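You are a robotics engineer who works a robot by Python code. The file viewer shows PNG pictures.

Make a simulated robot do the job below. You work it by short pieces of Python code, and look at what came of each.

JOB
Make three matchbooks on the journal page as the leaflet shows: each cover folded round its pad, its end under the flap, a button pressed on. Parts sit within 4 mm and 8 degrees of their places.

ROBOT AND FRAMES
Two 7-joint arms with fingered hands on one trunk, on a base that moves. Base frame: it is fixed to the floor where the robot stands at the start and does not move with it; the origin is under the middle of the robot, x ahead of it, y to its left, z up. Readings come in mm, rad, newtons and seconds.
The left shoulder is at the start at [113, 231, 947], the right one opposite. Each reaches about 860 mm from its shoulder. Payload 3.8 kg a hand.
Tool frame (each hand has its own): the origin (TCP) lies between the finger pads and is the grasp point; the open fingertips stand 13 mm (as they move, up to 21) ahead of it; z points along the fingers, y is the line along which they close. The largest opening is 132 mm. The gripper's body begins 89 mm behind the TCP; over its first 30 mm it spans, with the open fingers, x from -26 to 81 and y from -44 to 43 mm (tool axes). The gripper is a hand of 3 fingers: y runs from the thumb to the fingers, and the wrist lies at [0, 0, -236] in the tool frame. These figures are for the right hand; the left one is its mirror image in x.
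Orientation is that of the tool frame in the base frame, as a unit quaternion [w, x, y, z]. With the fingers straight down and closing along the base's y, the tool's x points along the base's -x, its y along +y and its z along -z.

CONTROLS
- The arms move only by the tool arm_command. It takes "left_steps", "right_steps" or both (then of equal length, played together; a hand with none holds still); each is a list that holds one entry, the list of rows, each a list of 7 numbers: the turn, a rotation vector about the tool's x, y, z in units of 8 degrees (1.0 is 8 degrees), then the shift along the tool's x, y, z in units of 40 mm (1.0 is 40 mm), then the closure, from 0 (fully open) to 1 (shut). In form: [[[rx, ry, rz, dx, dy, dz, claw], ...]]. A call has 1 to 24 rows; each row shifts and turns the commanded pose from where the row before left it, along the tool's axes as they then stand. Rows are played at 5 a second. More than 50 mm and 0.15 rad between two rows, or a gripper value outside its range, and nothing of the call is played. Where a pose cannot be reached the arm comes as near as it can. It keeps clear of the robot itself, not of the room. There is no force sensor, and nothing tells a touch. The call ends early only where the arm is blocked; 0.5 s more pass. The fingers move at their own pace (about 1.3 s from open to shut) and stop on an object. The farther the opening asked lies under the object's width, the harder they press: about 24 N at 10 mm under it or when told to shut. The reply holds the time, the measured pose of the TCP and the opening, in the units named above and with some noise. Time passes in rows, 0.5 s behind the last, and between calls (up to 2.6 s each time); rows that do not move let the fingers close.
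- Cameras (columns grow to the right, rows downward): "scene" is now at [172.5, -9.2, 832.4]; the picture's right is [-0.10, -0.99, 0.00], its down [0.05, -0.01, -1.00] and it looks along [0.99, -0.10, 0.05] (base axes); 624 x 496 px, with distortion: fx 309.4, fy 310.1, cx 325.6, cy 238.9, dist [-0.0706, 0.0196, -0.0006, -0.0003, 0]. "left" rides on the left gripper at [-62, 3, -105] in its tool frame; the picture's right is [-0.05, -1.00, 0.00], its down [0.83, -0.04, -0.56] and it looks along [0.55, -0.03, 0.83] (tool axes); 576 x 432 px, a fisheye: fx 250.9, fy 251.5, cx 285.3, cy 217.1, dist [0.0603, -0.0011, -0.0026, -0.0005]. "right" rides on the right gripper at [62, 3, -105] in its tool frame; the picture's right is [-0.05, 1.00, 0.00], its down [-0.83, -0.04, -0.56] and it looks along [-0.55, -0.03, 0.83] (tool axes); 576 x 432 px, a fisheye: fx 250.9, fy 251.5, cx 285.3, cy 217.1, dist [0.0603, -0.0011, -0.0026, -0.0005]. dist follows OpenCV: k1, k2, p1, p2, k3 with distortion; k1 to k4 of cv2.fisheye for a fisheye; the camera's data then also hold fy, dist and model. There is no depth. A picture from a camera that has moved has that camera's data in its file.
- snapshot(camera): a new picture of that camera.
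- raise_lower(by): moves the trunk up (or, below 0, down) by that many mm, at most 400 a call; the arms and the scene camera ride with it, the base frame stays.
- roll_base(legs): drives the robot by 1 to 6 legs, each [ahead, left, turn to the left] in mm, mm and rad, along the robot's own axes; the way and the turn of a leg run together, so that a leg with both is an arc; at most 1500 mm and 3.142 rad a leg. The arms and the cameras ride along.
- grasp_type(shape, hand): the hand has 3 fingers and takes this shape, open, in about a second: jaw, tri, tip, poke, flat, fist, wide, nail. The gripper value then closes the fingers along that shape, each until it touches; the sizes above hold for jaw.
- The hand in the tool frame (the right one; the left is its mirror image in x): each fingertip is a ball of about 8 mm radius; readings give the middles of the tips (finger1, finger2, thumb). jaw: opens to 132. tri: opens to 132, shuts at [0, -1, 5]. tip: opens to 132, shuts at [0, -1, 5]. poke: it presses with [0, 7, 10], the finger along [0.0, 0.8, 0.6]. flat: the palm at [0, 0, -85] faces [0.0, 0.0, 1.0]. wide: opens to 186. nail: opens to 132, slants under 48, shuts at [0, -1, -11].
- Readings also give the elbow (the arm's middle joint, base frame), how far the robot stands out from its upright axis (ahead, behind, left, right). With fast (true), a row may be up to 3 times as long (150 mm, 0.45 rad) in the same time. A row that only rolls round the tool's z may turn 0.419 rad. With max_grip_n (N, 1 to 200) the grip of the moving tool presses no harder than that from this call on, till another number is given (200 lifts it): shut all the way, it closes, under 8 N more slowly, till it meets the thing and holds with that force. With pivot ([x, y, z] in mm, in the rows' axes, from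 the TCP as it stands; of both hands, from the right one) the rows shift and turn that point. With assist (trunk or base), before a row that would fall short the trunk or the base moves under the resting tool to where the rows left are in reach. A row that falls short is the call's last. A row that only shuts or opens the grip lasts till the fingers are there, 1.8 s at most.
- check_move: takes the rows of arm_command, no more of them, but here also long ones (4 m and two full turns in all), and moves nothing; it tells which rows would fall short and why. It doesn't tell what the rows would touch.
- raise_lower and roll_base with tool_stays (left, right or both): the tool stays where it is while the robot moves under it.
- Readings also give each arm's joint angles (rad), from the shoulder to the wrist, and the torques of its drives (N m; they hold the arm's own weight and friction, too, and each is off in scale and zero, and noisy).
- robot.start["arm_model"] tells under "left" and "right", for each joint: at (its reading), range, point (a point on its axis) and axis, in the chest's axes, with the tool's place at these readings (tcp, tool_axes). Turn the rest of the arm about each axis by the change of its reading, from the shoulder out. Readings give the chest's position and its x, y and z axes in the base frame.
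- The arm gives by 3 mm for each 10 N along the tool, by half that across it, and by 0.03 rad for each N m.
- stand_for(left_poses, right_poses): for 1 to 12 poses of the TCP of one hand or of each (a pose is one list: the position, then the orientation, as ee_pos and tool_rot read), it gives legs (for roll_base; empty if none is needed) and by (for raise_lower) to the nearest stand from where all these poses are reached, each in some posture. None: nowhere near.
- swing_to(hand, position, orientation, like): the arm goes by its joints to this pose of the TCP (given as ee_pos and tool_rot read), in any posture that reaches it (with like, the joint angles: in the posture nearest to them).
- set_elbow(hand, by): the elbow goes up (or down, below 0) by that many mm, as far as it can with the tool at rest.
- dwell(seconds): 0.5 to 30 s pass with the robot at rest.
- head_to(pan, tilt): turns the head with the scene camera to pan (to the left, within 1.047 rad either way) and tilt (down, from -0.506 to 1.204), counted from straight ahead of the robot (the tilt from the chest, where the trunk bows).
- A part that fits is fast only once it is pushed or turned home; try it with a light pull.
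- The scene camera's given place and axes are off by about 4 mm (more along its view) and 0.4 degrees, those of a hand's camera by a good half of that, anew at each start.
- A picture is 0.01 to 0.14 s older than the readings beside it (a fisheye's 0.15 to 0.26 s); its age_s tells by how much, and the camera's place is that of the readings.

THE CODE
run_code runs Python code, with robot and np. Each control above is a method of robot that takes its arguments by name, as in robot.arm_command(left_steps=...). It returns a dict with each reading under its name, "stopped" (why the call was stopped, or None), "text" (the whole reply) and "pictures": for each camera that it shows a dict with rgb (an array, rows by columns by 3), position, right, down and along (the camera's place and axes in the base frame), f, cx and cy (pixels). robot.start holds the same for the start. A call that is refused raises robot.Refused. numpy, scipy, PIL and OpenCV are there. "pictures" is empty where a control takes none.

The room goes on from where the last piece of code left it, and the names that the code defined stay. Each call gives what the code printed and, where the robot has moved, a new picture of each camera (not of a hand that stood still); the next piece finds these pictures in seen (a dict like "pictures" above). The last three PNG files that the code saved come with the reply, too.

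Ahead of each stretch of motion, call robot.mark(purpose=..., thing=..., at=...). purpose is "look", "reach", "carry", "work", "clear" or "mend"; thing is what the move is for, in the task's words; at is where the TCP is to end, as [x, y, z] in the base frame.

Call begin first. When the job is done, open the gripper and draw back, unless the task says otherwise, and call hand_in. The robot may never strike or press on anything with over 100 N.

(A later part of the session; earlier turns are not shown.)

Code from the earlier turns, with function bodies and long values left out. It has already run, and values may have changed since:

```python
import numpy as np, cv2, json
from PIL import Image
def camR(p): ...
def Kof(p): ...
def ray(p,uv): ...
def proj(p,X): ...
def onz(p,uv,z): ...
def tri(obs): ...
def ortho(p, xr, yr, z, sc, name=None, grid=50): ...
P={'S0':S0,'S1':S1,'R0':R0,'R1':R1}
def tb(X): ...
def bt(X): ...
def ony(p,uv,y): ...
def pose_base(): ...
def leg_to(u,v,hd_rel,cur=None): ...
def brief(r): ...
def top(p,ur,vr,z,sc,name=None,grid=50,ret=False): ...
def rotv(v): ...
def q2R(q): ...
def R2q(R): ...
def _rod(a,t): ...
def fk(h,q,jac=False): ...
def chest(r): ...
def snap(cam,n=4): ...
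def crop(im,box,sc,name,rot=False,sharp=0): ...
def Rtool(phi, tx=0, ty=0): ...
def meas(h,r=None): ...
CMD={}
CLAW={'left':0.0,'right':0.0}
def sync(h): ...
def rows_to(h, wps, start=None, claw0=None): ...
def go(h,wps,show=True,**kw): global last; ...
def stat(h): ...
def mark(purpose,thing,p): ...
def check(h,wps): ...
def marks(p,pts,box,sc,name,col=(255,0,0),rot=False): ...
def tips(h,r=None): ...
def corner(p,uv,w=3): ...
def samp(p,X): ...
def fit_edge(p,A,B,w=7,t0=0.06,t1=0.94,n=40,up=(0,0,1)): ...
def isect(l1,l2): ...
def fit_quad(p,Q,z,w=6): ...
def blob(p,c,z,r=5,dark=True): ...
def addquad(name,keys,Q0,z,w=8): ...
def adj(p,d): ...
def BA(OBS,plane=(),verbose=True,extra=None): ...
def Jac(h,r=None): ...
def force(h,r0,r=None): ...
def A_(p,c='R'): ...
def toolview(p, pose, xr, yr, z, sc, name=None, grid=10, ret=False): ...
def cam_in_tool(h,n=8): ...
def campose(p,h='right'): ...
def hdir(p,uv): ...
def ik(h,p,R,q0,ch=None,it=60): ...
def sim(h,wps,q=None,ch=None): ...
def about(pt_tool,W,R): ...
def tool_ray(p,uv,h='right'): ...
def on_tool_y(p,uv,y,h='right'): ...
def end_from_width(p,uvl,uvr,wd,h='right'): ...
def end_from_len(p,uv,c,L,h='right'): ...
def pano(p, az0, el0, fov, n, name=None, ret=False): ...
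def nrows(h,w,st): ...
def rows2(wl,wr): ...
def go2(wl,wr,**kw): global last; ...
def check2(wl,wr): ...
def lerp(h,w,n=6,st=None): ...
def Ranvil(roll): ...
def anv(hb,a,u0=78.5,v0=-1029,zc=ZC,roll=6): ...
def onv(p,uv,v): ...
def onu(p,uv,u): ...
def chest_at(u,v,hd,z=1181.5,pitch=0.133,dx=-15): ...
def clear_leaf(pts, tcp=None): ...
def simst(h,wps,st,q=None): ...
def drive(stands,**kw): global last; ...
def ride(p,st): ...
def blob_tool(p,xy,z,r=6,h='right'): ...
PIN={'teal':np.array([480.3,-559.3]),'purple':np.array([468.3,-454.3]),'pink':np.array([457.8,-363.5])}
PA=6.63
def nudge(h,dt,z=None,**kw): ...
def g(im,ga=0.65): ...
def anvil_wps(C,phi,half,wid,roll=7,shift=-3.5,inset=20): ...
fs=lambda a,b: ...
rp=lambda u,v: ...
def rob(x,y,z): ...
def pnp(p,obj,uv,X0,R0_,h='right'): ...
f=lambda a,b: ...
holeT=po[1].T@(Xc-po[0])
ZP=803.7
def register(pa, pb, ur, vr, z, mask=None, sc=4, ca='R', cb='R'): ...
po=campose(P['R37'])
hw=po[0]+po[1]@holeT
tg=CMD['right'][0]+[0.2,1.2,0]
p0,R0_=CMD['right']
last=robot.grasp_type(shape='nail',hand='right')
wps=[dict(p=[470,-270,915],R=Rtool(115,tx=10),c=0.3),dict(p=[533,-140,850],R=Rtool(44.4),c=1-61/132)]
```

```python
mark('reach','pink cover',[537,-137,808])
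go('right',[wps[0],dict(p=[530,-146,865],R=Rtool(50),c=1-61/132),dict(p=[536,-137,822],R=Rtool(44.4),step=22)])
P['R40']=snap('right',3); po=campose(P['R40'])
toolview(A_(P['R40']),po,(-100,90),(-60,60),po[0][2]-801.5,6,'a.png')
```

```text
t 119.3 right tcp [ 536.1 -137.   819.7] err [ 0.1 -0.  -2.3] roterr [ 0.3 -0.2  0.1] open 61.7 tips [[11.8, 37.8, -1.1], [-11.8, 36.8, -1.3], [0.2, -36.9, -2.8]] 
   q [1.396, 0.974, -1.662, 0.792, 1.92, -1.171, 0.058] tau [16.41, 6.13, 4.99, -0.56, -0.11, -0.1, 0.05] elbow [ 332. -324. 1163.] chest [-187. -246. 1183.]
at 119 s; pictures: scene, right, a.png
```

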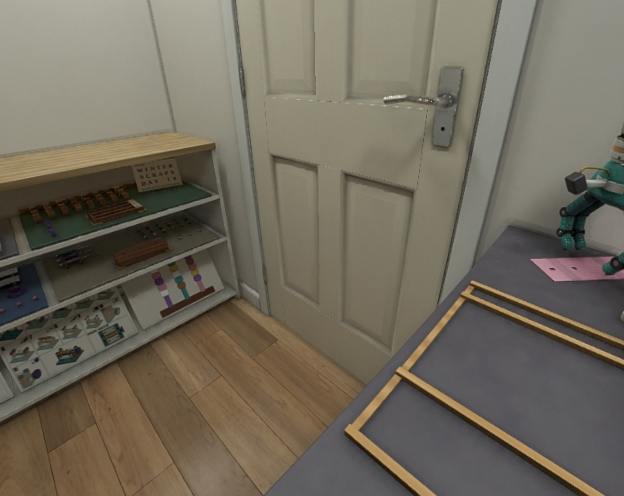

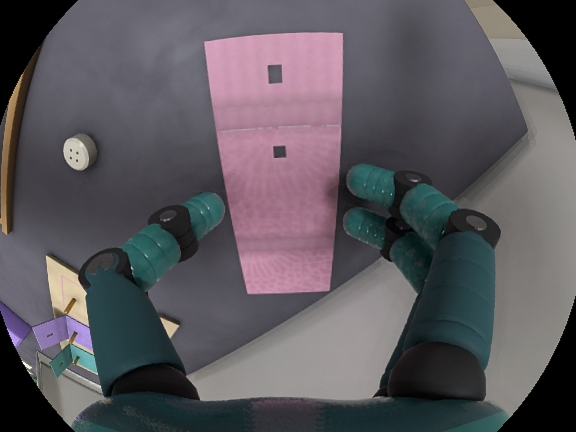

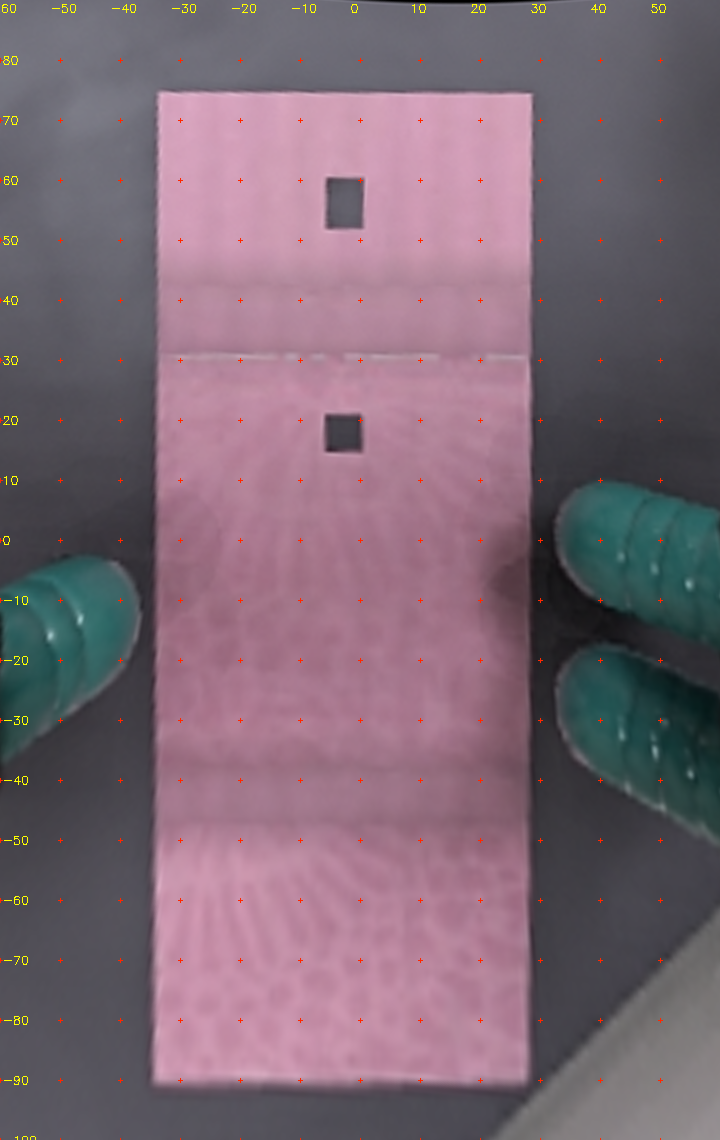

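```python
pp=(CMD['right'][0]+CMD['right'][1]@[-3,-1,0])[:2]; Rg=Rtool(44.3,tx=-0.6)
go('right',[dict(p=np.r_[pp,815],R=Rg)],show=False); free=last
go('right',[dict(p=np.r_[pp,804.5],n=3)]); print(force('right',free))
mark('work','pink cover',np.r_[pp,803])
for o,z in((57,801.5),(53,799),(49,797.5)):
    go('right',[dict(p=np.r_[pp,z+0.7]),dict(p=np.r_[pp,z],c=1-o/132,n=2)]); print(force('right',free))
    t=np.array(last['right_fingertips']); gap=(t[0,1]+t[1,1])/2-t[2,1]
    if last['right_opening']>o+2.5 or gap<62: break
P['R41']=snap('right',2)
toolview(A_(P['R41']),campose(P['R41']),(-60,50),(-70,70),campose(P['R41'])[0][2]-801.5,7,'a.png')
```

```text
t 120.9 right tcp [ 537.6 -138.2  805.9] err [0.3 1.7 1.4] roterr [0.  0.1 0.3] open 61.3 tips [[11.8, 39.2, -1.6], [-11.9, 38.0, -2.0], [-0.1, -39.2, -3.0]] 
   q [1.365, 0.953, -1.649, 0.752, 1.918, -1.152, 0.035] tau [13.28, 4.57, 3.82, 0.24, 0.02, 0.37, 0.08] elbow [ 326. -323. 1152.] chest [-188. -247. 1183.]
[-0.352 -1.694  6.933]
t 122.0 right tcp [ 538.1 -138.9  805.8] err [0.7 1.  4.3] roterr [0.  0.1 0.3] open 57.2 tips [[12.0, 33.0, -4.0], [-11.9, 32.8, -4.1], [0.4, -32.7, -5.7]] 
   q [1.361, 0.948, -1.648, 0.747, 1.916, -1.15, 0.033] tau [12.6, 4.81, 3.46, 0.43, -0.12, 0.58, 0.12] elbow [ 327. -323. 1151.] chest [-188. -247. 1182.]
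[-1.336 -1.892  8.931]
t 122.9 right tcp [ 538.5 -137.7  802.2] err [1.1 2.1 3.2] roterr [0.2 0.1 0.3] open 54.0 tips [[12.1, 33.4, -5.7], [-12.4, 32.6, -5.8], [-0.4, -35.6, -8.5]] 
   q [1.356, 0.942, -1.646, 0.74, 1.918, -1.147, 0.028] tau [13.6, 6.23, 3.78, -0.23, -0.37, 0.51, 0.11] elbow [ 328. -321. 1150.] chest [-188. -247. 1182.]
[-1.912 -0.911  6.059]
t 123.8 right tcp [ 538.9 -138.2  800.6] err [1.5 1.6 3.1] roterr [ 0.1 -0.   0.3] open 52.7 tips [[12.5, 34.4, -6.9], [-12.2, 33.3, -7.4], [-0.1, -35.4, -9.3]] 
   q [1.354, 0.941, -1.644, 0.737, 1.916, -1.147, 0.028] tau [14.02, 5.05, 3.65, -0.08, -0.13, 0.49, 0.05] elbow [ 328. -320. 1149.] chest [-188. -247. 1182.]
[-1.201 -1.524  6.378]
at 124 s; pictures: scene, right, a.png
```

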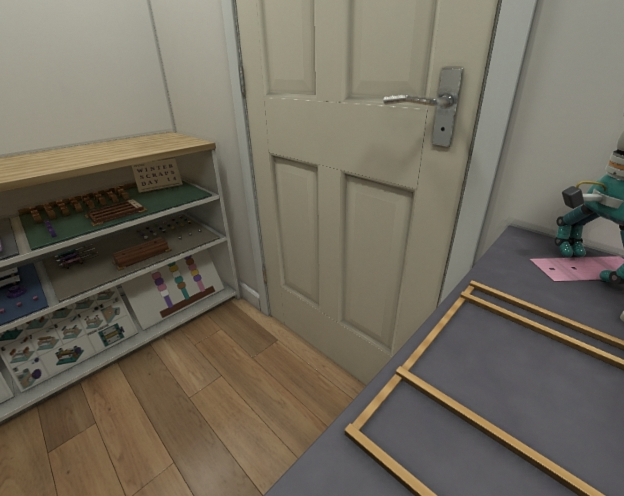

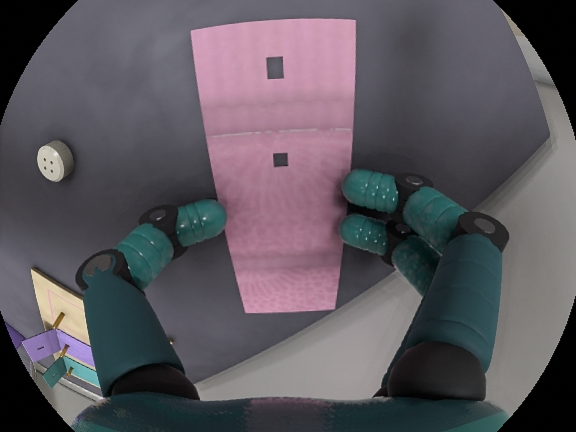

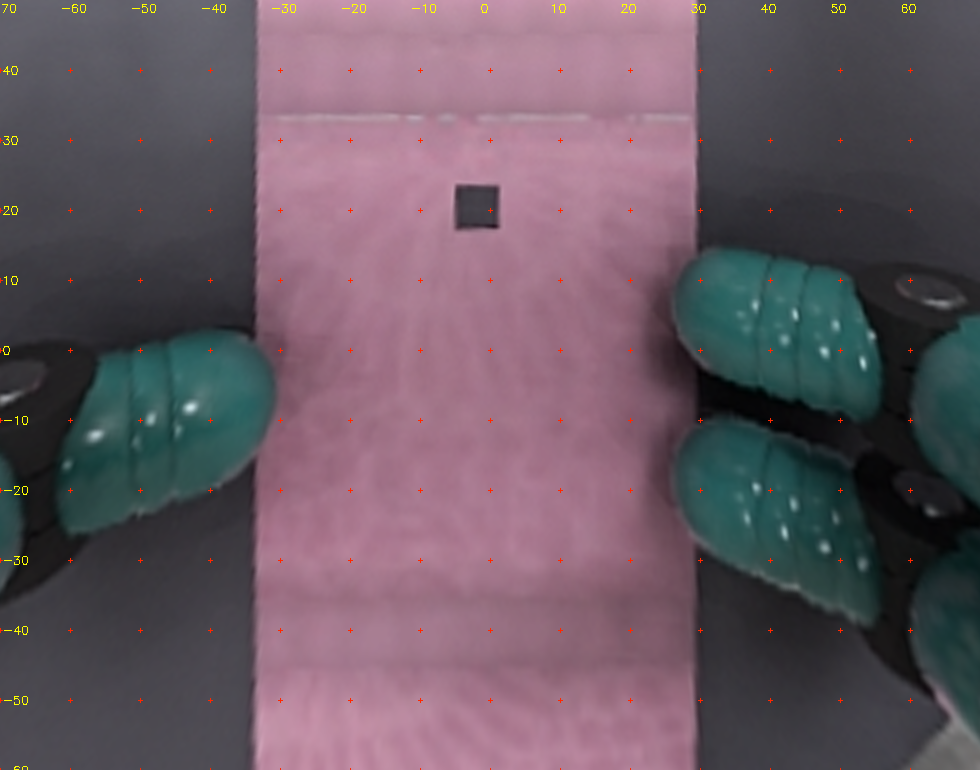

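```python
mark('carry','pink cover',np.r_[pp,830])
go('right',[dict(p=np.r_[pp,803],n=2),dict(p=np.r_[pp-[2,2],812],n=2),dict(p=np.r_[pp-[12,4],830],n=2)])
P['R42']=snap('right',2)
toolview(A_(P['R42']),campose(P['R42']),(-95,85),(-60,60),-0.5,6,'a.png')
```

```text
t 125.4 right tcp [ 527.2 -143.6  830.9] err [1.8 0.3 0.9] roterr [ 0.2 -0.1  0.2] open 52.9 tips [[12.5, 34.4, -6.9], [-12.6, 33.6, -8.2], [-0.1, -35.4, -9.3]] 
   q [1.431, 1.061, -1.702, 0.955, 1.909, -1.133, 0.134] tau [15.64, 5.86, 5.34, -0.54, -0.08, -0.11, 0.05] elbow [ 333. -344. 1178.] chest [-186. -246. 1182.]
at 125 s; pictures: scene, right, a.png
```

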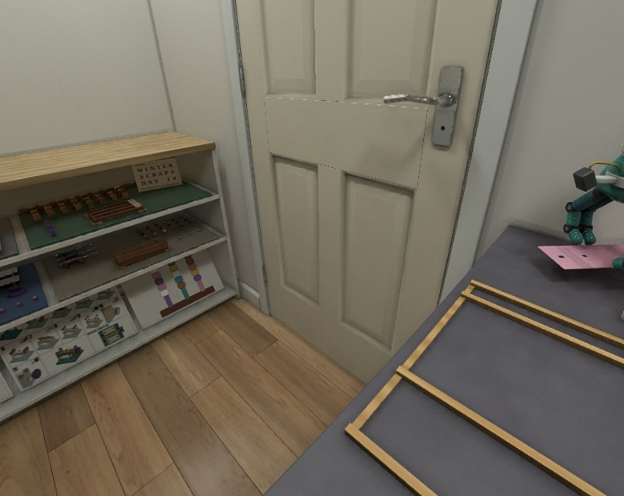

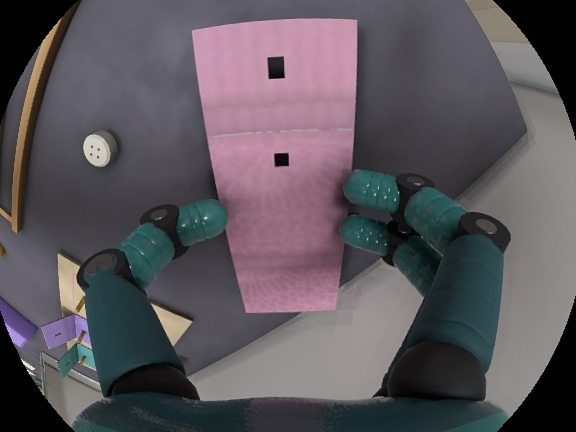

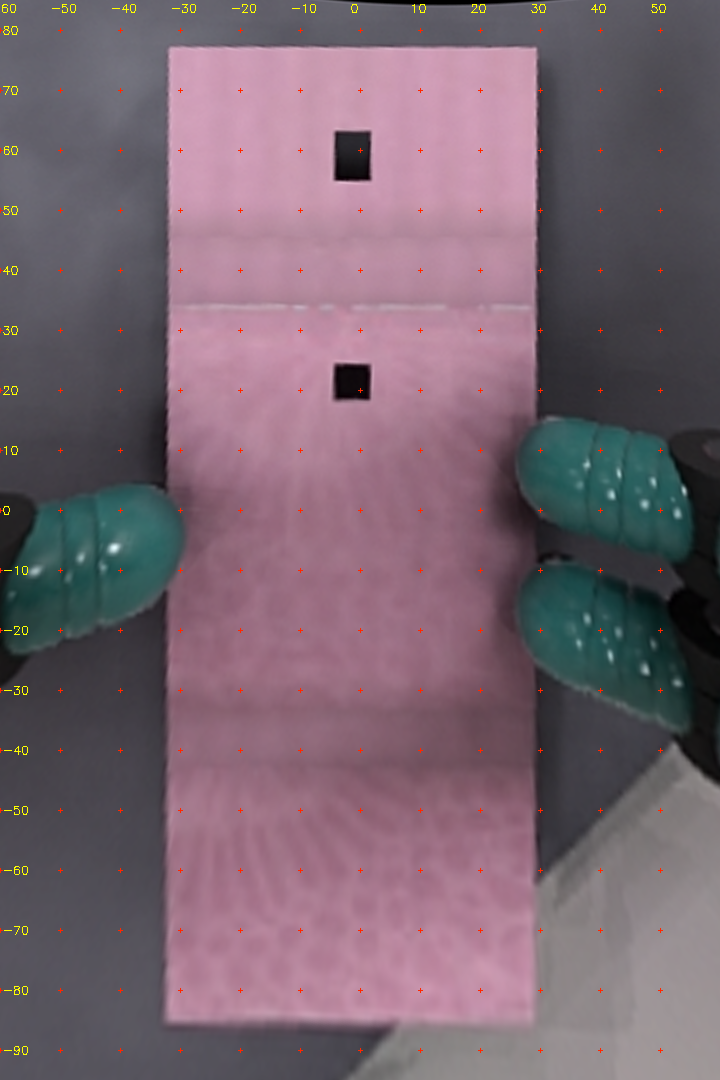

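```python
C=np.array([300,-165,935.]); phi=130; Rr=Rtool(phi); pr=about([-0.5,-1.5,0.8],C,Rr)
a_=-Rr[:,0]; b_=Rr[:,1]; Rl=Rtool(phi-90,ty=-90)@rotv([0,0,np.radians(6.5)]); cD=1-87/132
def w(hb,sh=0,out=0,**kw): return dict(dict(p=C+b_*(18+out)+a_*(0.6+sh)+[0,0,hb+6],R=Rl,c=cD,step=14),**kw)
pre=w(-40,out=70,step=42)
wl=[dict(p=[60,60,1050],c=cD),pre]; wr=[dict(p=[420,-160,905],R=Rtool(85)),dict(p=pr,R=Rr)]
st=(-177.9,-232.5,45.5)
simst('right',wr,st); simst('left',[dict(wl[0],R=Rl),pre,w(-40),w(17)],st)
print(check2(wl,wr))
```

```text
[ 420 -160  905] q [ 1.59  1.37 -1.71  1.64  1.76 -1.18 -0.15] e 0.0 elbow [ 327. -422. 1250.] wrist [ 420. -160. 1141.] sh [  10. -379. 1196.] leaf 160
[ 299. -164.  936.] q [ 1.68  1.46 -1.68  2.1   1.67 -1.22 -0.52] e 0.0 elbow [ 318. -445. 1272.] wrist [ 299. -164. 1172.] sh [  10. -378. 1198.] leaf 172
[  60   60 1050] q [ 0.54  0.76 -0.38  1.92 -0.89  1.   -2.86] e 0.0 elbow [-376.  192.  971.] wrist [ -92.  241. 1050.] sh [-340.  -52. 1180.] leaf 516
[244. -97. 901.] q [ 0.5   0.16 -0.62  1.35 -1.39  0.89 -2.92] e 99.4 elbow [-259.   59.  887.] wrist [ 35.  97. 850.] sh [-340.  -52. 1180.] leaf 345
[ 289. -151.  901.] q [ 0.6   0.08 -0.74  1.21 -1.39  0.75 -2.92] e 117.6 elbow [-218.   52.  898.] wrist [ 77.  55. 847.] sh [-339.  -51. 1181.] leaf 308
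[ 289. -151.  958.] q [ 0.78 -0.02 -0.68  1.3  -1.36  0.78 -2.99] e 0.0 elbow [-160.   51.  930.] wrist [137.  30. 958.] sh [-336.  -49. 1182.] leaf 292
13 rows
left hand would fall short: row 13 (row 13: joint 7 at its end (1 is at the shoulder); short by 40.0 mm and 0.017 rad; another posture of the arm reaches the last pose; with assist the robot looks for a place from which the rows are in reach)
left fingertips at the last pose, as now bent (base frame): [[1098.0, 350.0, 918.0], [1099.0, 352.0, 895.0], [1043.0, 281.0, 896.0]]
right fingertips at the last pose, as now bent (base frame): [[1102.0, 278.0, 942.0], [1117.0, 297.0, 943.0], [1164.0, 246.0, 944.0]]
at 125 s; pictures: scene
```

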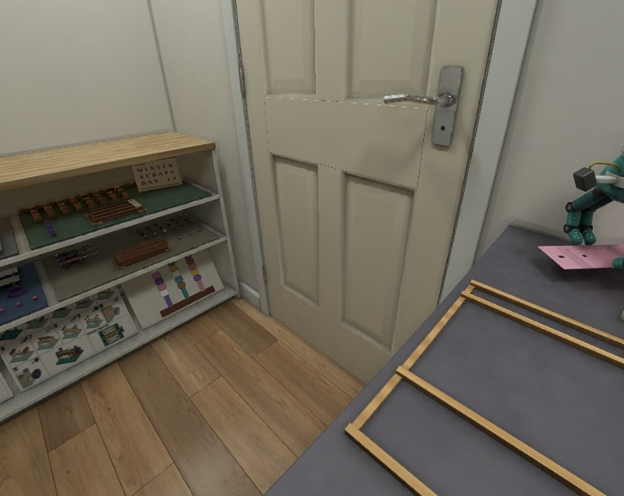

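```python
C=np.array([300,-165,955.]); pr=about([-0.5,-1.5,0.8],C,Rr); Rl=Rtool(phi-90,ty=-90)@rotv([0,0,np.radians(-6.5)])
def w(hb,sh=0,out=0,**kw): return dict(dict(p=C+b_*(18+out)+a_*(0.6+sh)+[0,0,hb-6],R=Rl,c=cD,step=14),**kw)
pre=w(-22,out=70,step=42)
wl=[dict(p=[60,60,1050],c=cD,R=Rl),pre]; wr=[dict(p=[420,-160,905],R=Rtool(85)),dict(p=pr,R=Rr)]
simst('left',[wl[0],pre,w(-22),w(17)],st)
print(check2(wl+[w(-22,step=40)],wr+[{}]))
```

```text
[  60   60 1050] q [ 0.56  0.8  -0.42  1.92 -0.84  0.96 -2.67] e 0.0 elbow [-380.  200.  981.] wrist [ -92.  241. 1050.] sh [-339.  -52. 1180.] leaf 516
[244. -97. 927.] q [ 0.75  0.2  -0.78  1.38 -1.09  0.76 -2.91] e 0.0 elbow [-207.  103.  928.] wrist [ 92.  84. 927.] sh [-337.  -50. 1182.] leaf 339
[ 289. -151.  927.] q [ 0.82  0.03 -0.81  1.21 -1.11  0.7  -2.95] e 0.0 elbow [-160.   67.  937.] wrist [137.  30. 927.] sh [-335.  -49. 1183.] leaf 297
[ 289. -151.  966.] q [ 0.87  0.08 -0.84  1.33 -1.15  0.64 -2.8 ] e 0.0 elbow [-156.   87.  950.] wrist [137.  30. 966.] sh [-335.  -49. 1184.] leaf 291
15 rows
every row is in reach
left fingertips at the last pose, as now bent (base frame): [[1154.0, 310.0, 934.0], [1153.0, 307.0, 911.0], [1098.0, 238.0, 933.0]]
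right fingertips at the last pose, as now bent (base frame): [[1102.0, 278.0, 962.0], [1117.0, 297.0, 963.0], [1164.0, 246.0, 964.0]]
at 125 s; pictures: scene
```

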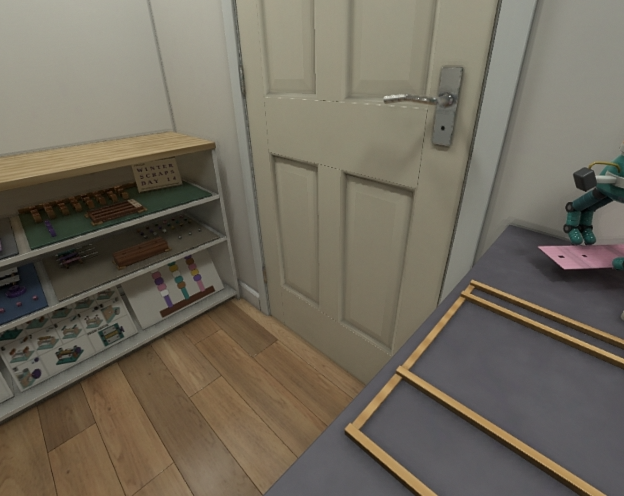

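```python
mark('carry','pink cover',pr)
go2(wl,wr)
P['L43']=snap('left',1)
mark('work','pink cover',w(17)['p'])
go('left',[w(-22,step=36),w(-8),w(6,n=2),w(17,n=2)])
P['L44']=snap('left',1); P['R44']=snap('right',1)
Image.fromarray(np.hstack([P['L43']['rgb'],P['R44']['rgb']])).save('a.png')
```

```text
t 128.5 left tcp [243.4 -97.8 927.7] err [-0.5 -0.6  0.7] roterr [-0.1 -0.   0. ] open 85.3 tips [[-11.9, 50.0, 5.0], [11.8, 51.4, 4.9], [-0.2, -51.6, 3.6]] 
   q [0.733, 0.194, -0.752, 1.386, -1.119, 0.78, -2.897] tau [11.23, -0.14, 3.99, 5.72, 0.56, -0.18, -0.04] elbow [-206.   96.  926.] chest [-186. -246. 1182.]
t 128.5 right tcp [ 300.  -164.7  956. ] err [ 1.3 -0.5  0.2] roterr [ 0.3 -0.2  0.3] open 52.9 tips [[12.5, 34.4, -6.9], [-12.6, 33.6, -8.2], [0.0, -33.4, -9.3]] 
   q [1.679, 1.47, -1.616, 2.101, 1.702, -1.272, -0.538] tau [10.99, 2.84, 6.71, 0.4, -0.1, -0.09, 0.09] elbow [ 318. -451. 1277.] chest [-186. -246. 1182.]
t 130.4 left tcp [ 288.3 -151.5  967.9] err [-0.6 -0.7  1.9] roterr [-0.1  0.1  0.2] open 88.2 tips [[-12.2, 53.4, 5.5], [11.8, 51.4, 4.9], [0.6, -52.8, 3.8]] 
   q [0.855, 0.08, -0.812, 1.342, -1.192, 0.658, -2.772] tau [12.24, -1.66, 5.05, 5.48, 0.85, -0.3, -0.17] elbow [-161.   78.  945.] chest [-186. -246. 1182.]
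at 130 s; pictures: scene, right, left, a.png
```

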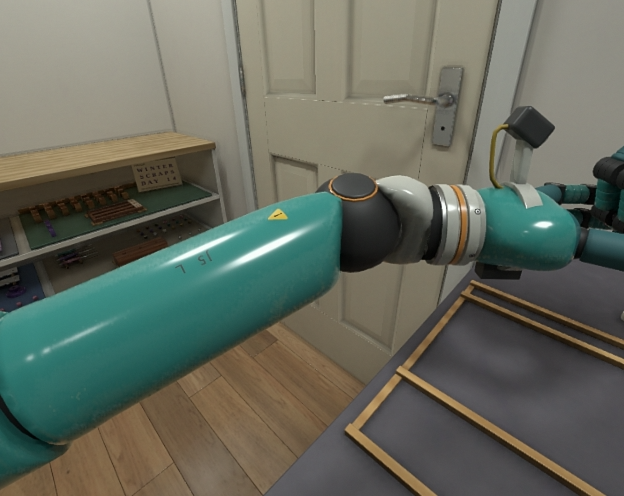

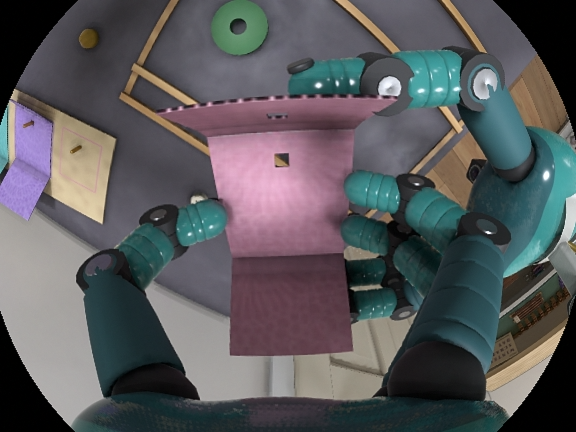

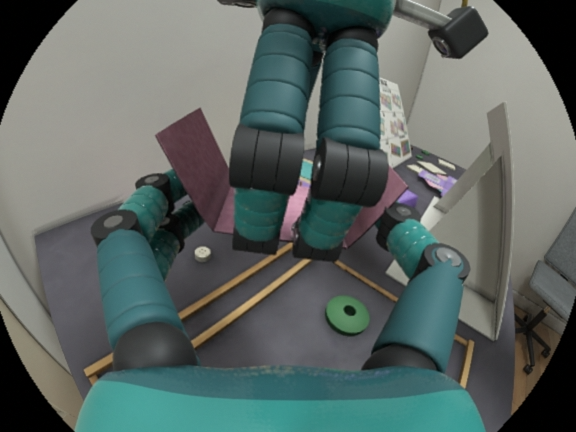

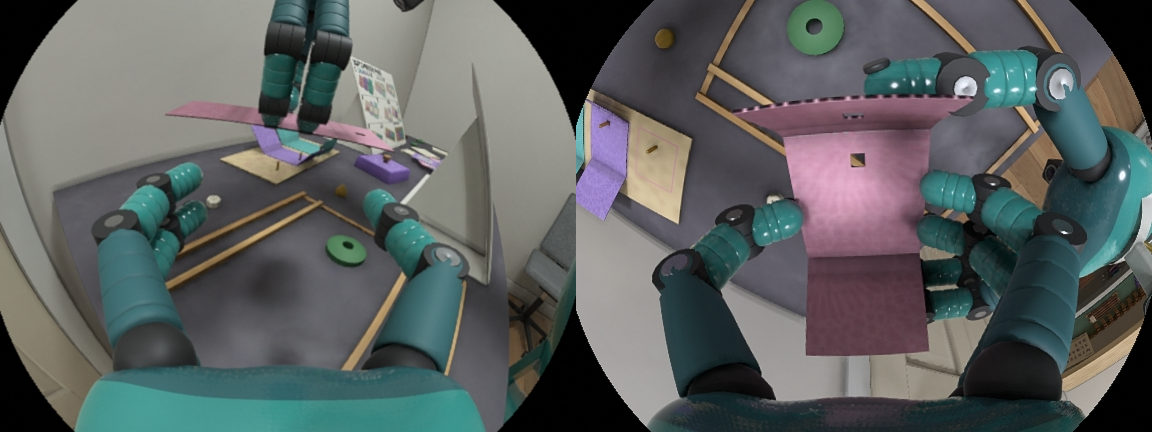

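```python
go('left',[w(17,11,n=3),w(17,11),w(17,-11,n=4),w(17,-11),w(12,-1,n=2)],show=False)
mark('clear','pink cover',w(5,out=75)['p'])
go('left',[w(3,c=0.1,n=3),w(5,out=75,c=0.1,step=38)])
P['L45']=snap('left',1); P['R45']=snap('right',2)
```

```text
t 134.6 left tcp [239.4 -94.9 956.3] err [-1.3 -1.5  2.3] roterr [ 0.1 -0.   0. ] open 118.2 tips [[-11.8, 67.1, 6.6], [12.2, 68.1, 5.0], [0.6, -68.9, 4.6]] 
   q [0.756, 0.239, -0.756, 1.482, -1.15, 0.744, -2.786] tau [11.89, 0.12, 4.77, 4.91, 0.79, -0.04, -0.06] elbow [-212.  113.  934.] chest [-186. -246. 1182.]
at 135 s; pictures: scene, left
```

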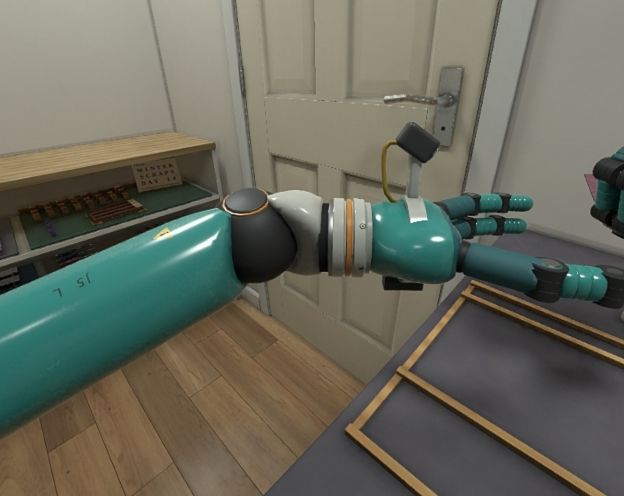

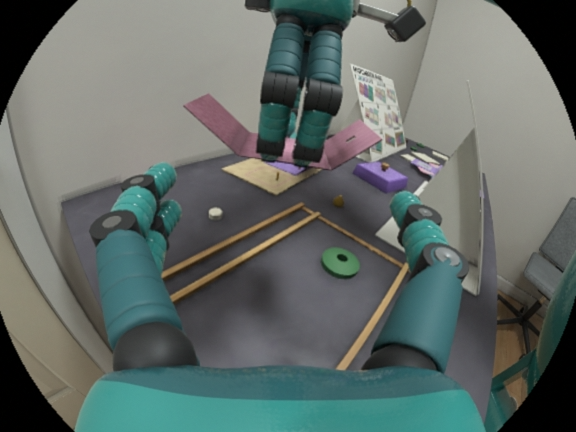

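```python
holeK=blob_tool(P['R45'],(20.8,-1.4),0.8); print(holeK)
mark('carry','pink cover',[478,-358,806])
go('right',[dict(p=[420,-255,905],R=Rtool(106)),dict(p=[474,-310,848],R=Rtool(90+PA))])
P['R46']=snap('right',3)
top(A_(P['R46']),(410,560),(-470,-280),ZP,6,'a.png',10)
po=campose(P['R46']); print(po[0]+po[1]@holeK, tb(P['R46']['position']))
```

```text
[20.959 -0.747  0.8  ]
t 136.3 right tcp [ 476.4 -308.9  848.2] err [2.4 1.1 0.2] roterr [ 0.1 -0.   0.4] open 52.3 tips [[11.6, 33.8, -6.9], [-12.4, 34.0, -6.9], [0.5, -33.9, -9.3]] 
   q [1.382, 1.583, -1.761, 1.562, 1.81, -1.0, -0.717] tau [9.42, 6.74, 6.12, -0.29, -0.24, 0.08, 0.06] elbow [ 308. -504. 1239.] chest [-186. -247. 1183.]
[ 452.956 -312.724  847.56 ] [ 412.951 -314.209  952.7  ]
at 136 s; pictures: scene, right, a.png
```

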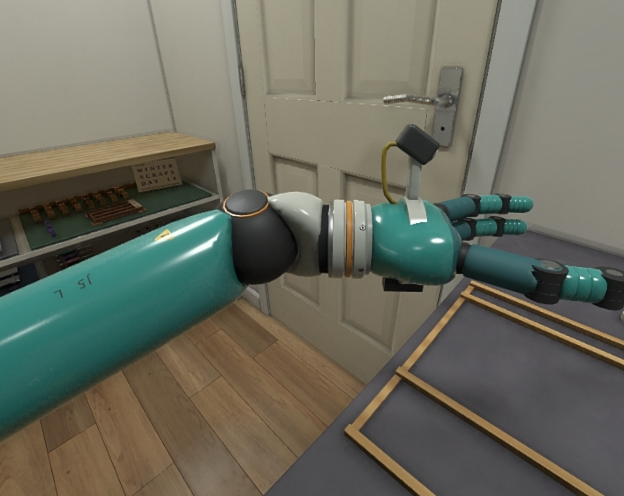

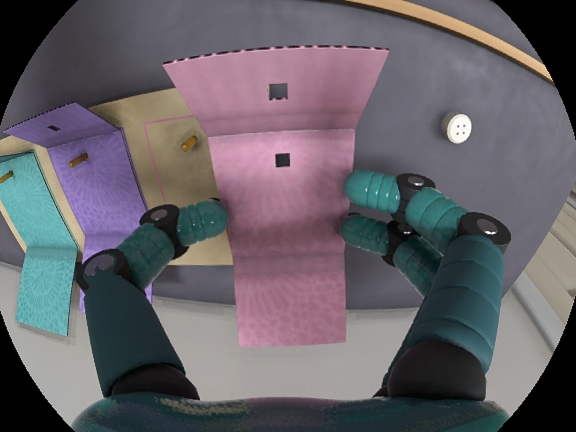

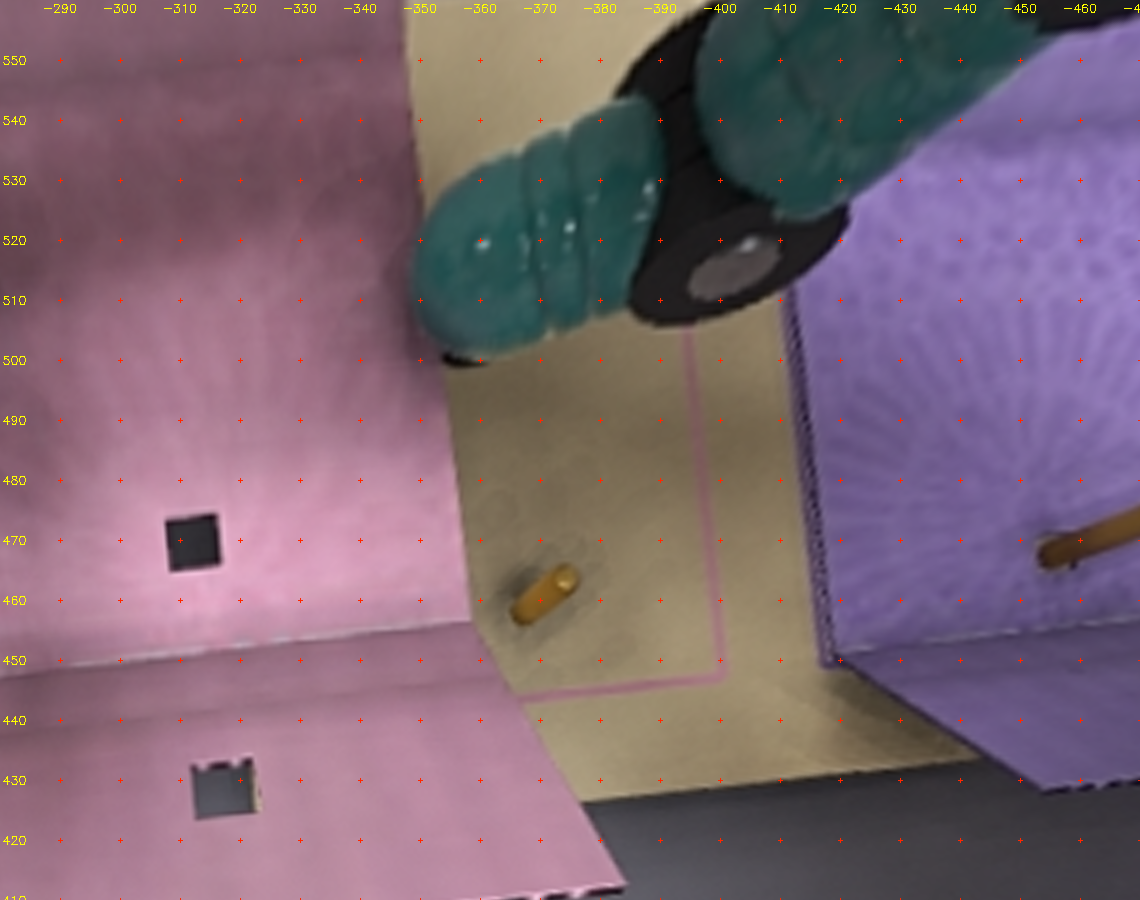

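```python
tg=CMD['right'][0]+[4.9,-54.5,0]; tg[2]=825.3
go('right',[dict(p=tg+[0,3,10],step=28),dict(p=tg,n=2)])
P['R47']=snap('right',3)
toolview(A_(P['R47']),campose(P['R47']),(6,36),(-16,14),0.8,25,'a.png',4)
```

```text
t 137.5 right tcp [ 481.5 -364.7  823.5] err [ 2.6 -0.2 -1.8] roterr [-0.  -0.1  0.4] open 52.3 tips [[11.6, 33.8, -6.9], [-12.4, 34.0, -6.9], [0.5, -33.9, -9.3]] 
   q [1.281, 1.644, -1.77, 1.539, 1.843, -0.915, -0.841] tau [8.17, 6.68, 5.58, -0.41, -0.13, 0.06, 0.07] elbow [ 301. -527. 1235.] chest [-186. -247. 1183.]
at 138 s; pictures: scene, right, a.png
```

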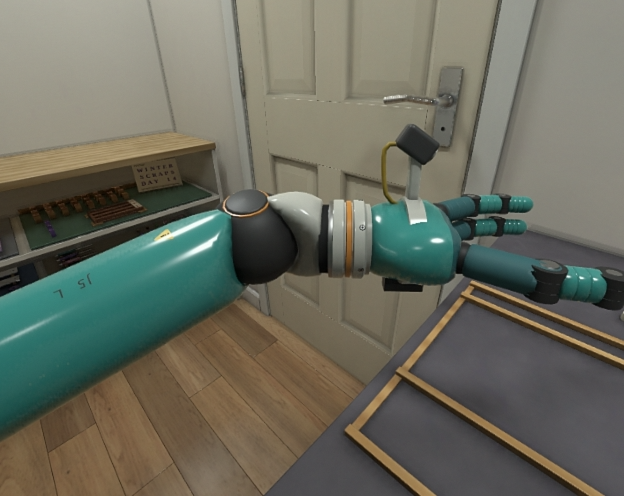

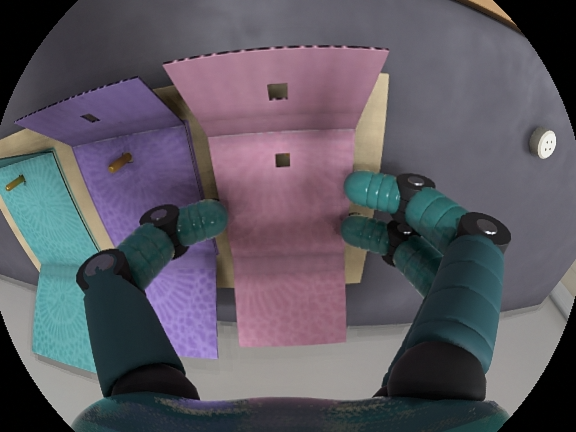

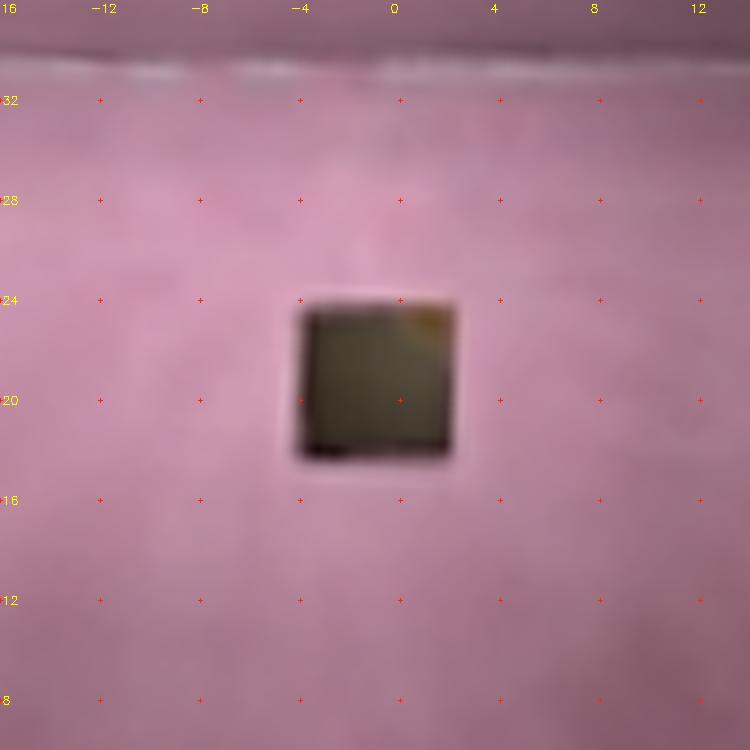

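```python
go('right',[nudge('right',(2.2,2.7),825.3,n=2)])
P['R48']=snap('right',3)
toolview(A_(P['R48']),campose(P['R48']),(6,36),(-16,14),0.8,25,'a.png',4)
```

```text
t 138.2 right tcp [ 478.  -360.5  823.8] err [ 1.6  1.6 -1.5] roterr [-0.  -0.1  0.4] open 52.6 tips [[11.6, 33.8, -6.9], [-12.4, 34.0, -6.9], [0.5, -33.9, -9.3]] 
   q [1.283, 1.644, -1.77, 1.552, 1.834, -0.913, -0.827] tau [9.03, 7.53, 5.74, 0.15, -0.24, 0.01, 0.1] elbow [ 299. -525. 1235.] chest [-186. -247. 1182.]
at 138 s; pictures: scene, right, a.png
```

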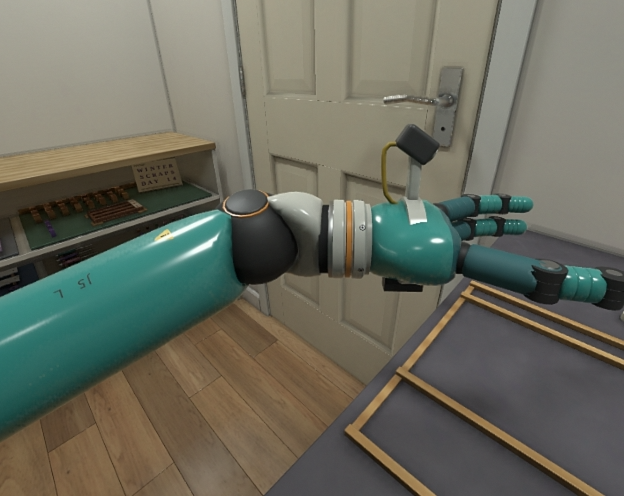

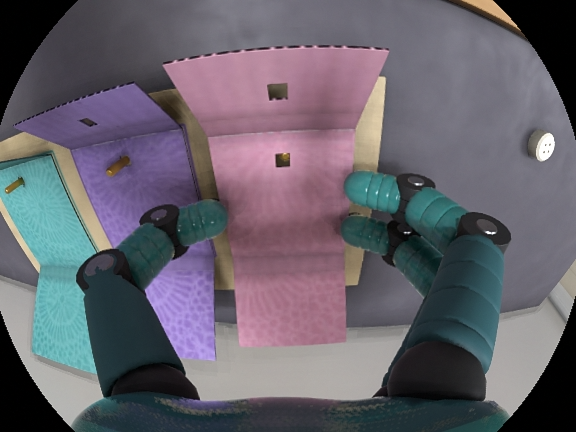

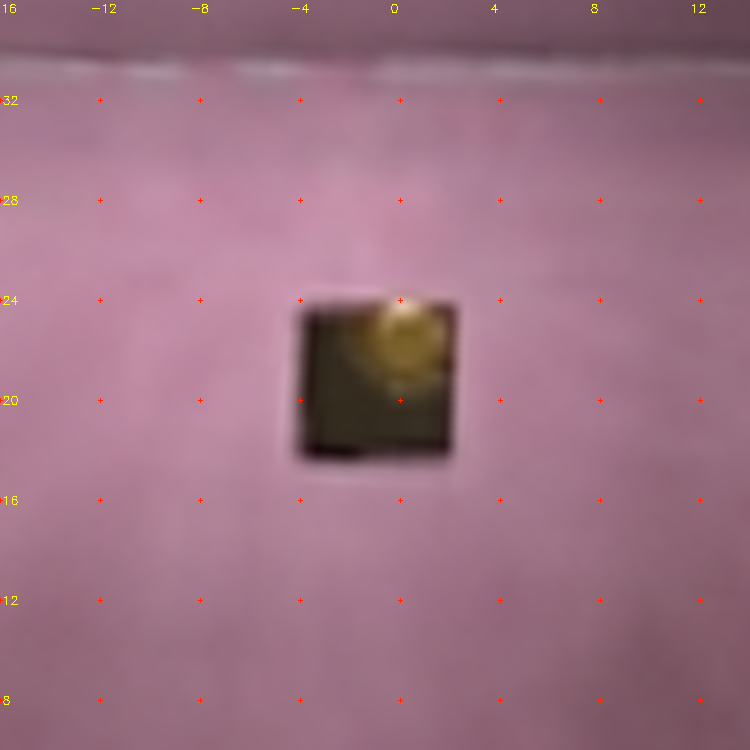

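```python
w1=nudge('right',(1.0,1.2),824)
go('right',[w1,dict(p=np.r_[w1['p'][:2],806.5],step=5)])
P['R49']=snap('right',2)
top(A_(P['R49']),(410,560),(-470,-280),ZP,5,'a.png',10)
```

```text
t 139.7 right tcp [ 477.2 -360.3  806.3] err [ 1.9  0.7 -0.2] roterr [-0.  -0.1  0.4] open 52.6 tips [[11.4, 33.5, -7.8], [-11.4, 34.3, -7.8], [-0.5, -35.1, -8.9]] 
   q [1.248, 1.609, -1.772, 1.529, 1.834, -0.876, -0.826] tau [8.48, 7.09, 5.69, 0.68, -0.1, 0.29, 0.13] elbow [ 302. -521. 1228.] chest [-187. -247. 1183.]
at 140 s; pictures: scene, right, a.png
```

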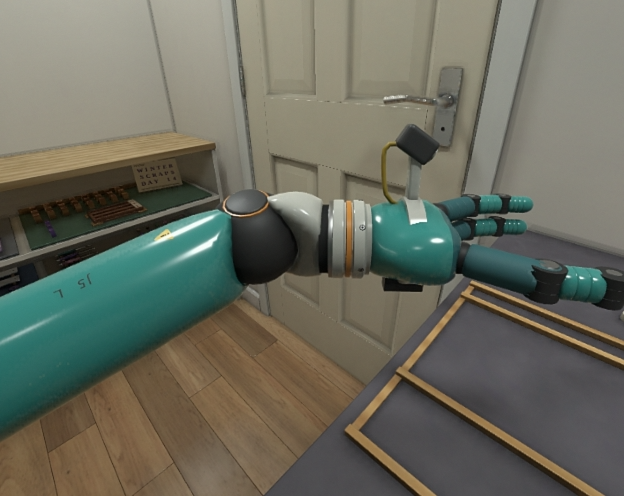

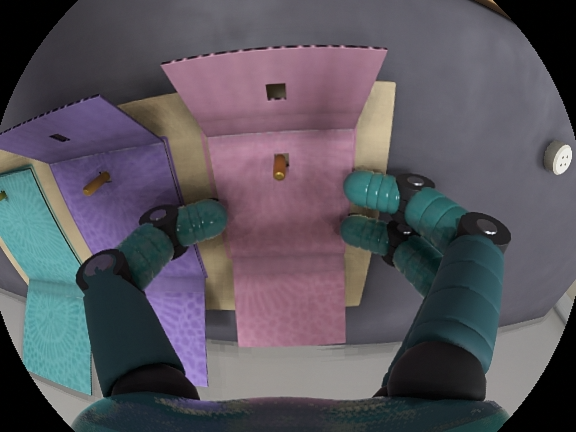

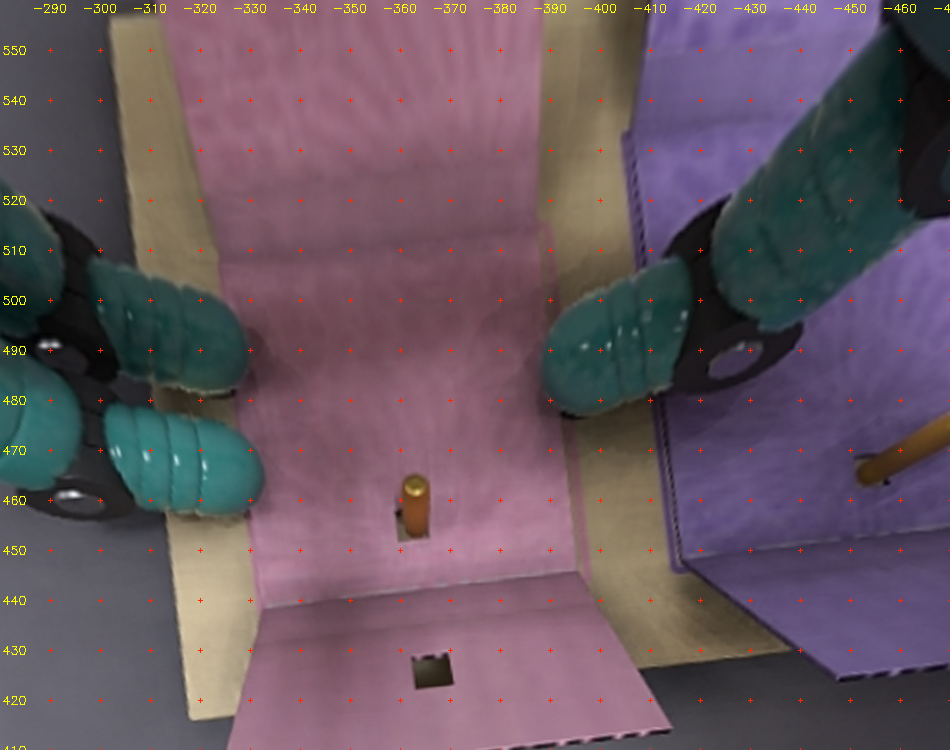

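```python
p0=CMD['right'][0]
mark('clear','pink cover',np.r_[p0[:2],850])
go('right',[dict(p=p0+[0,0,2],c=1-58/132),dict(p=p0+[0,0,8],c=1-66/132,n=2),dict(p=p0+[0,0,45],n=2)],show=False)
def pg(a,b,h,org=None,ang_=None):
    org=PIN['purple'] if org is None else org; t=np.radians(PA if ang_ is None else ang_)
    return np.array([org[0]+a*np.cos(t)-b*np.sin(t),org[1]+a*np.sin(t)+b*np.cos(t),ZP+h])
PIN={'teal':np.array([479.8,-558.8]),'purple':np.array([467.6,-453.6]),'pink':np.array([457.0,-363.0])}
T=pg(29,26,13.3)
mark('reach','journal page',T)
go('right',[dict(p=T+[-3,20,52],c=0.0,n=4),dict(p=T+[0,0,22],n=3)])
P['R50']=snap('right',3)
top(A_(P['R50']),(400,620),(-640,-290),ZP,4,'a.png',20)
print(tips('right'))
```

```text
t 143.0 right tcp [ 495.1 -423.7  838.1] err [ 1.7  0.7 -0.9] roterr [ 0.  -0.   0.3] open 131.5 tips [[11.9, 74.1, 6.1], [-11.2, 74.2, 4.9], [0.5, -74.5, 4.5]] 
   q [1.283, 1.737, -1.82, 1.482, 1.948, -0.911, -1.04] tau [6.92, 7.8, 5.21, -0.14, -0.28, 0.09, 0.16] elbow [ 285. -550. 1249.] chest [-187. -247. 1182.]
[[ 474.332 -351.598  832.   ]
 [ 497.252 -348.716  833.2  ]
 [ 503.552 -497.742  833.6  ]]
at 143 s; pictures: scene, right, a.png
```

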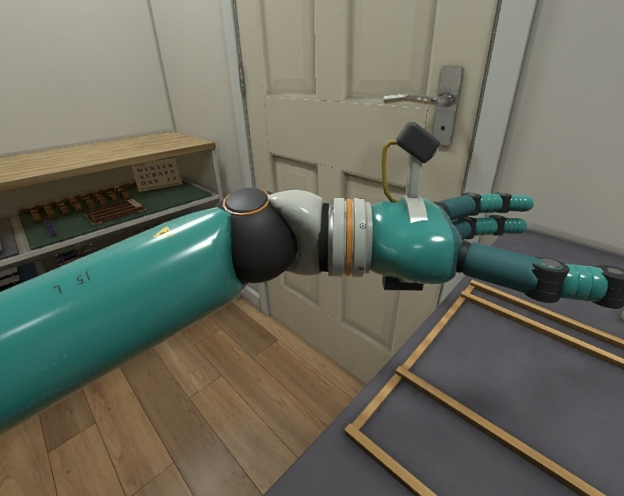

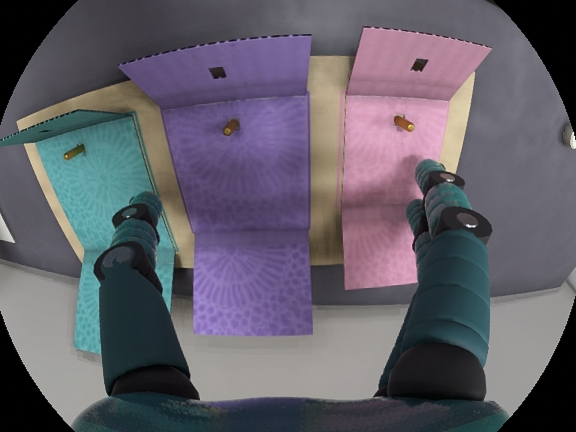

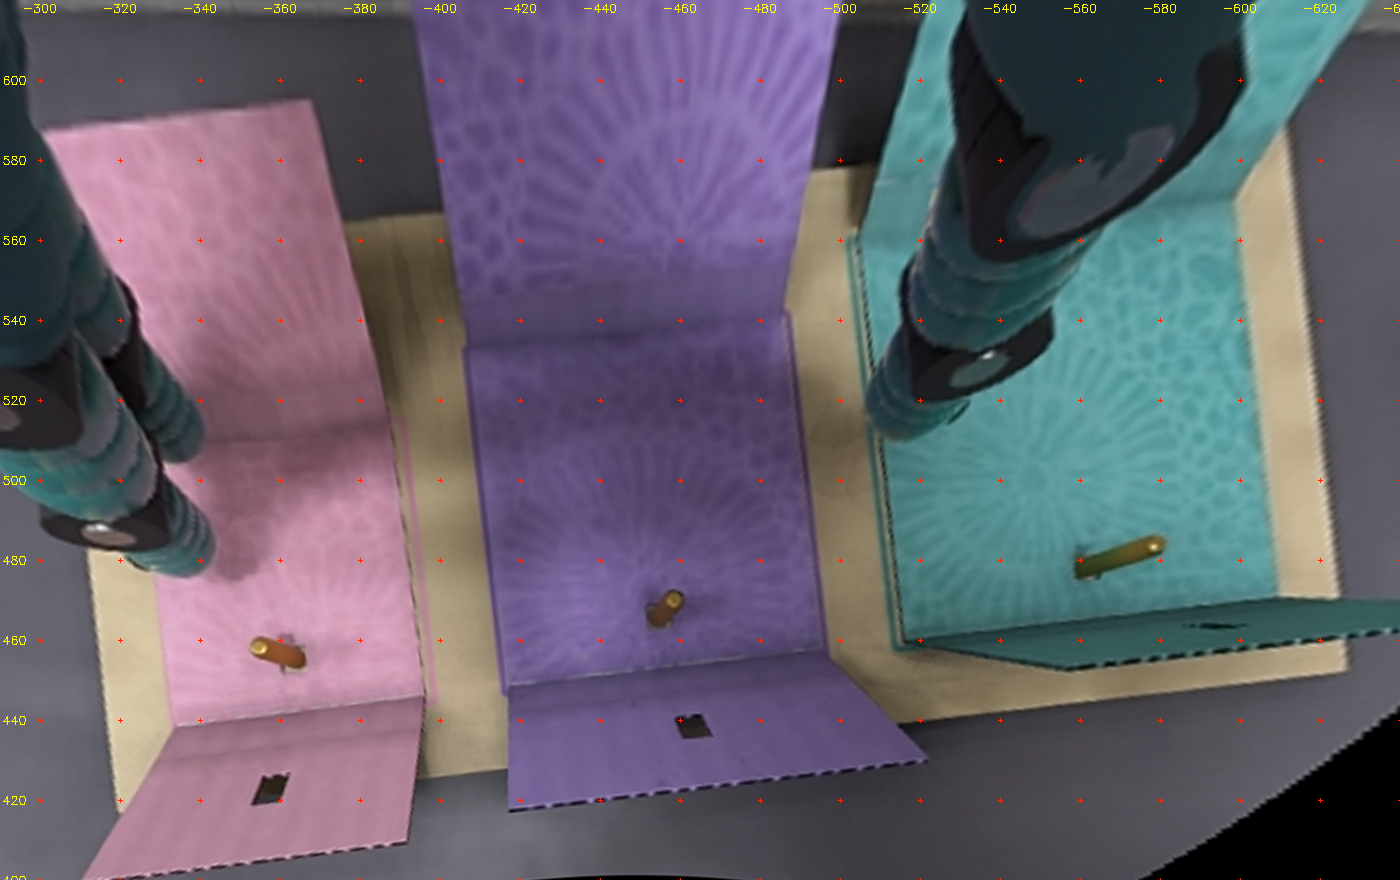

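```python
T=pg(29,25,13.3)
go('right',[dict(p=T+[0,0,5],n=2)],show=False); free=last
mark('work','journal page',T+[-36,-4,-2])
go('right',[dict(p=T+[0,0,-2],n=2)]); print(force('right',free))
go('right',[dict(p=T+[-12,-1.3,-2],R=Rtool(90+PA-1.3),n=3)]); print(force('right',free))
P['R51']=snap('right',2)
top(A_(P['R51']),(380,620),(-640,-290),ZP,4,'a.png',20)
```

```text
t 144.5 right tcp [ 496.  -424.6  816.4] err [2.5 0.8 1.4] roterr [ 0.3 -0.2  0.1] open 131.5 tips [[12.3, 75.4, 4.6], [-11.2, 74.2, 4.9], [0.5, -74.5, 4.5]] 
   q [1.234, 1.7, -1.824, 1.45, 1.97, -0.859, -1.058] tau [5.07, 5.06, 4.15, 0.25, -0.03, 0.1, 0.07] elbow [ 292. -542. 1237.] chest [-188. -246. 1181.]
[-0.243 -1.149  8.374]
t 145.6 right tcp [ 486.4 -424.   816.1] err [4.9 2.7 1.1] roterr [ 0.7 -0.4 -0. ] open 131.1 tips [[11.7, 73.8, 5.3], [-11.9, 75.5, 5.0], [0.2, -75.5, 4.4]] 
   q [1.234, 1.724, -1.826, 1.504, 1.944, -0.838, -0.998] tau [4.06, 6.74, 2.74, 1.39, 0.07, -0.72, 0.11] elbow [ 288. -547. 1242.] chest [-187. -246. 1182.]
[3.242 0.578 7.269]
at 146 s; pictures: scene, right, a.png
```

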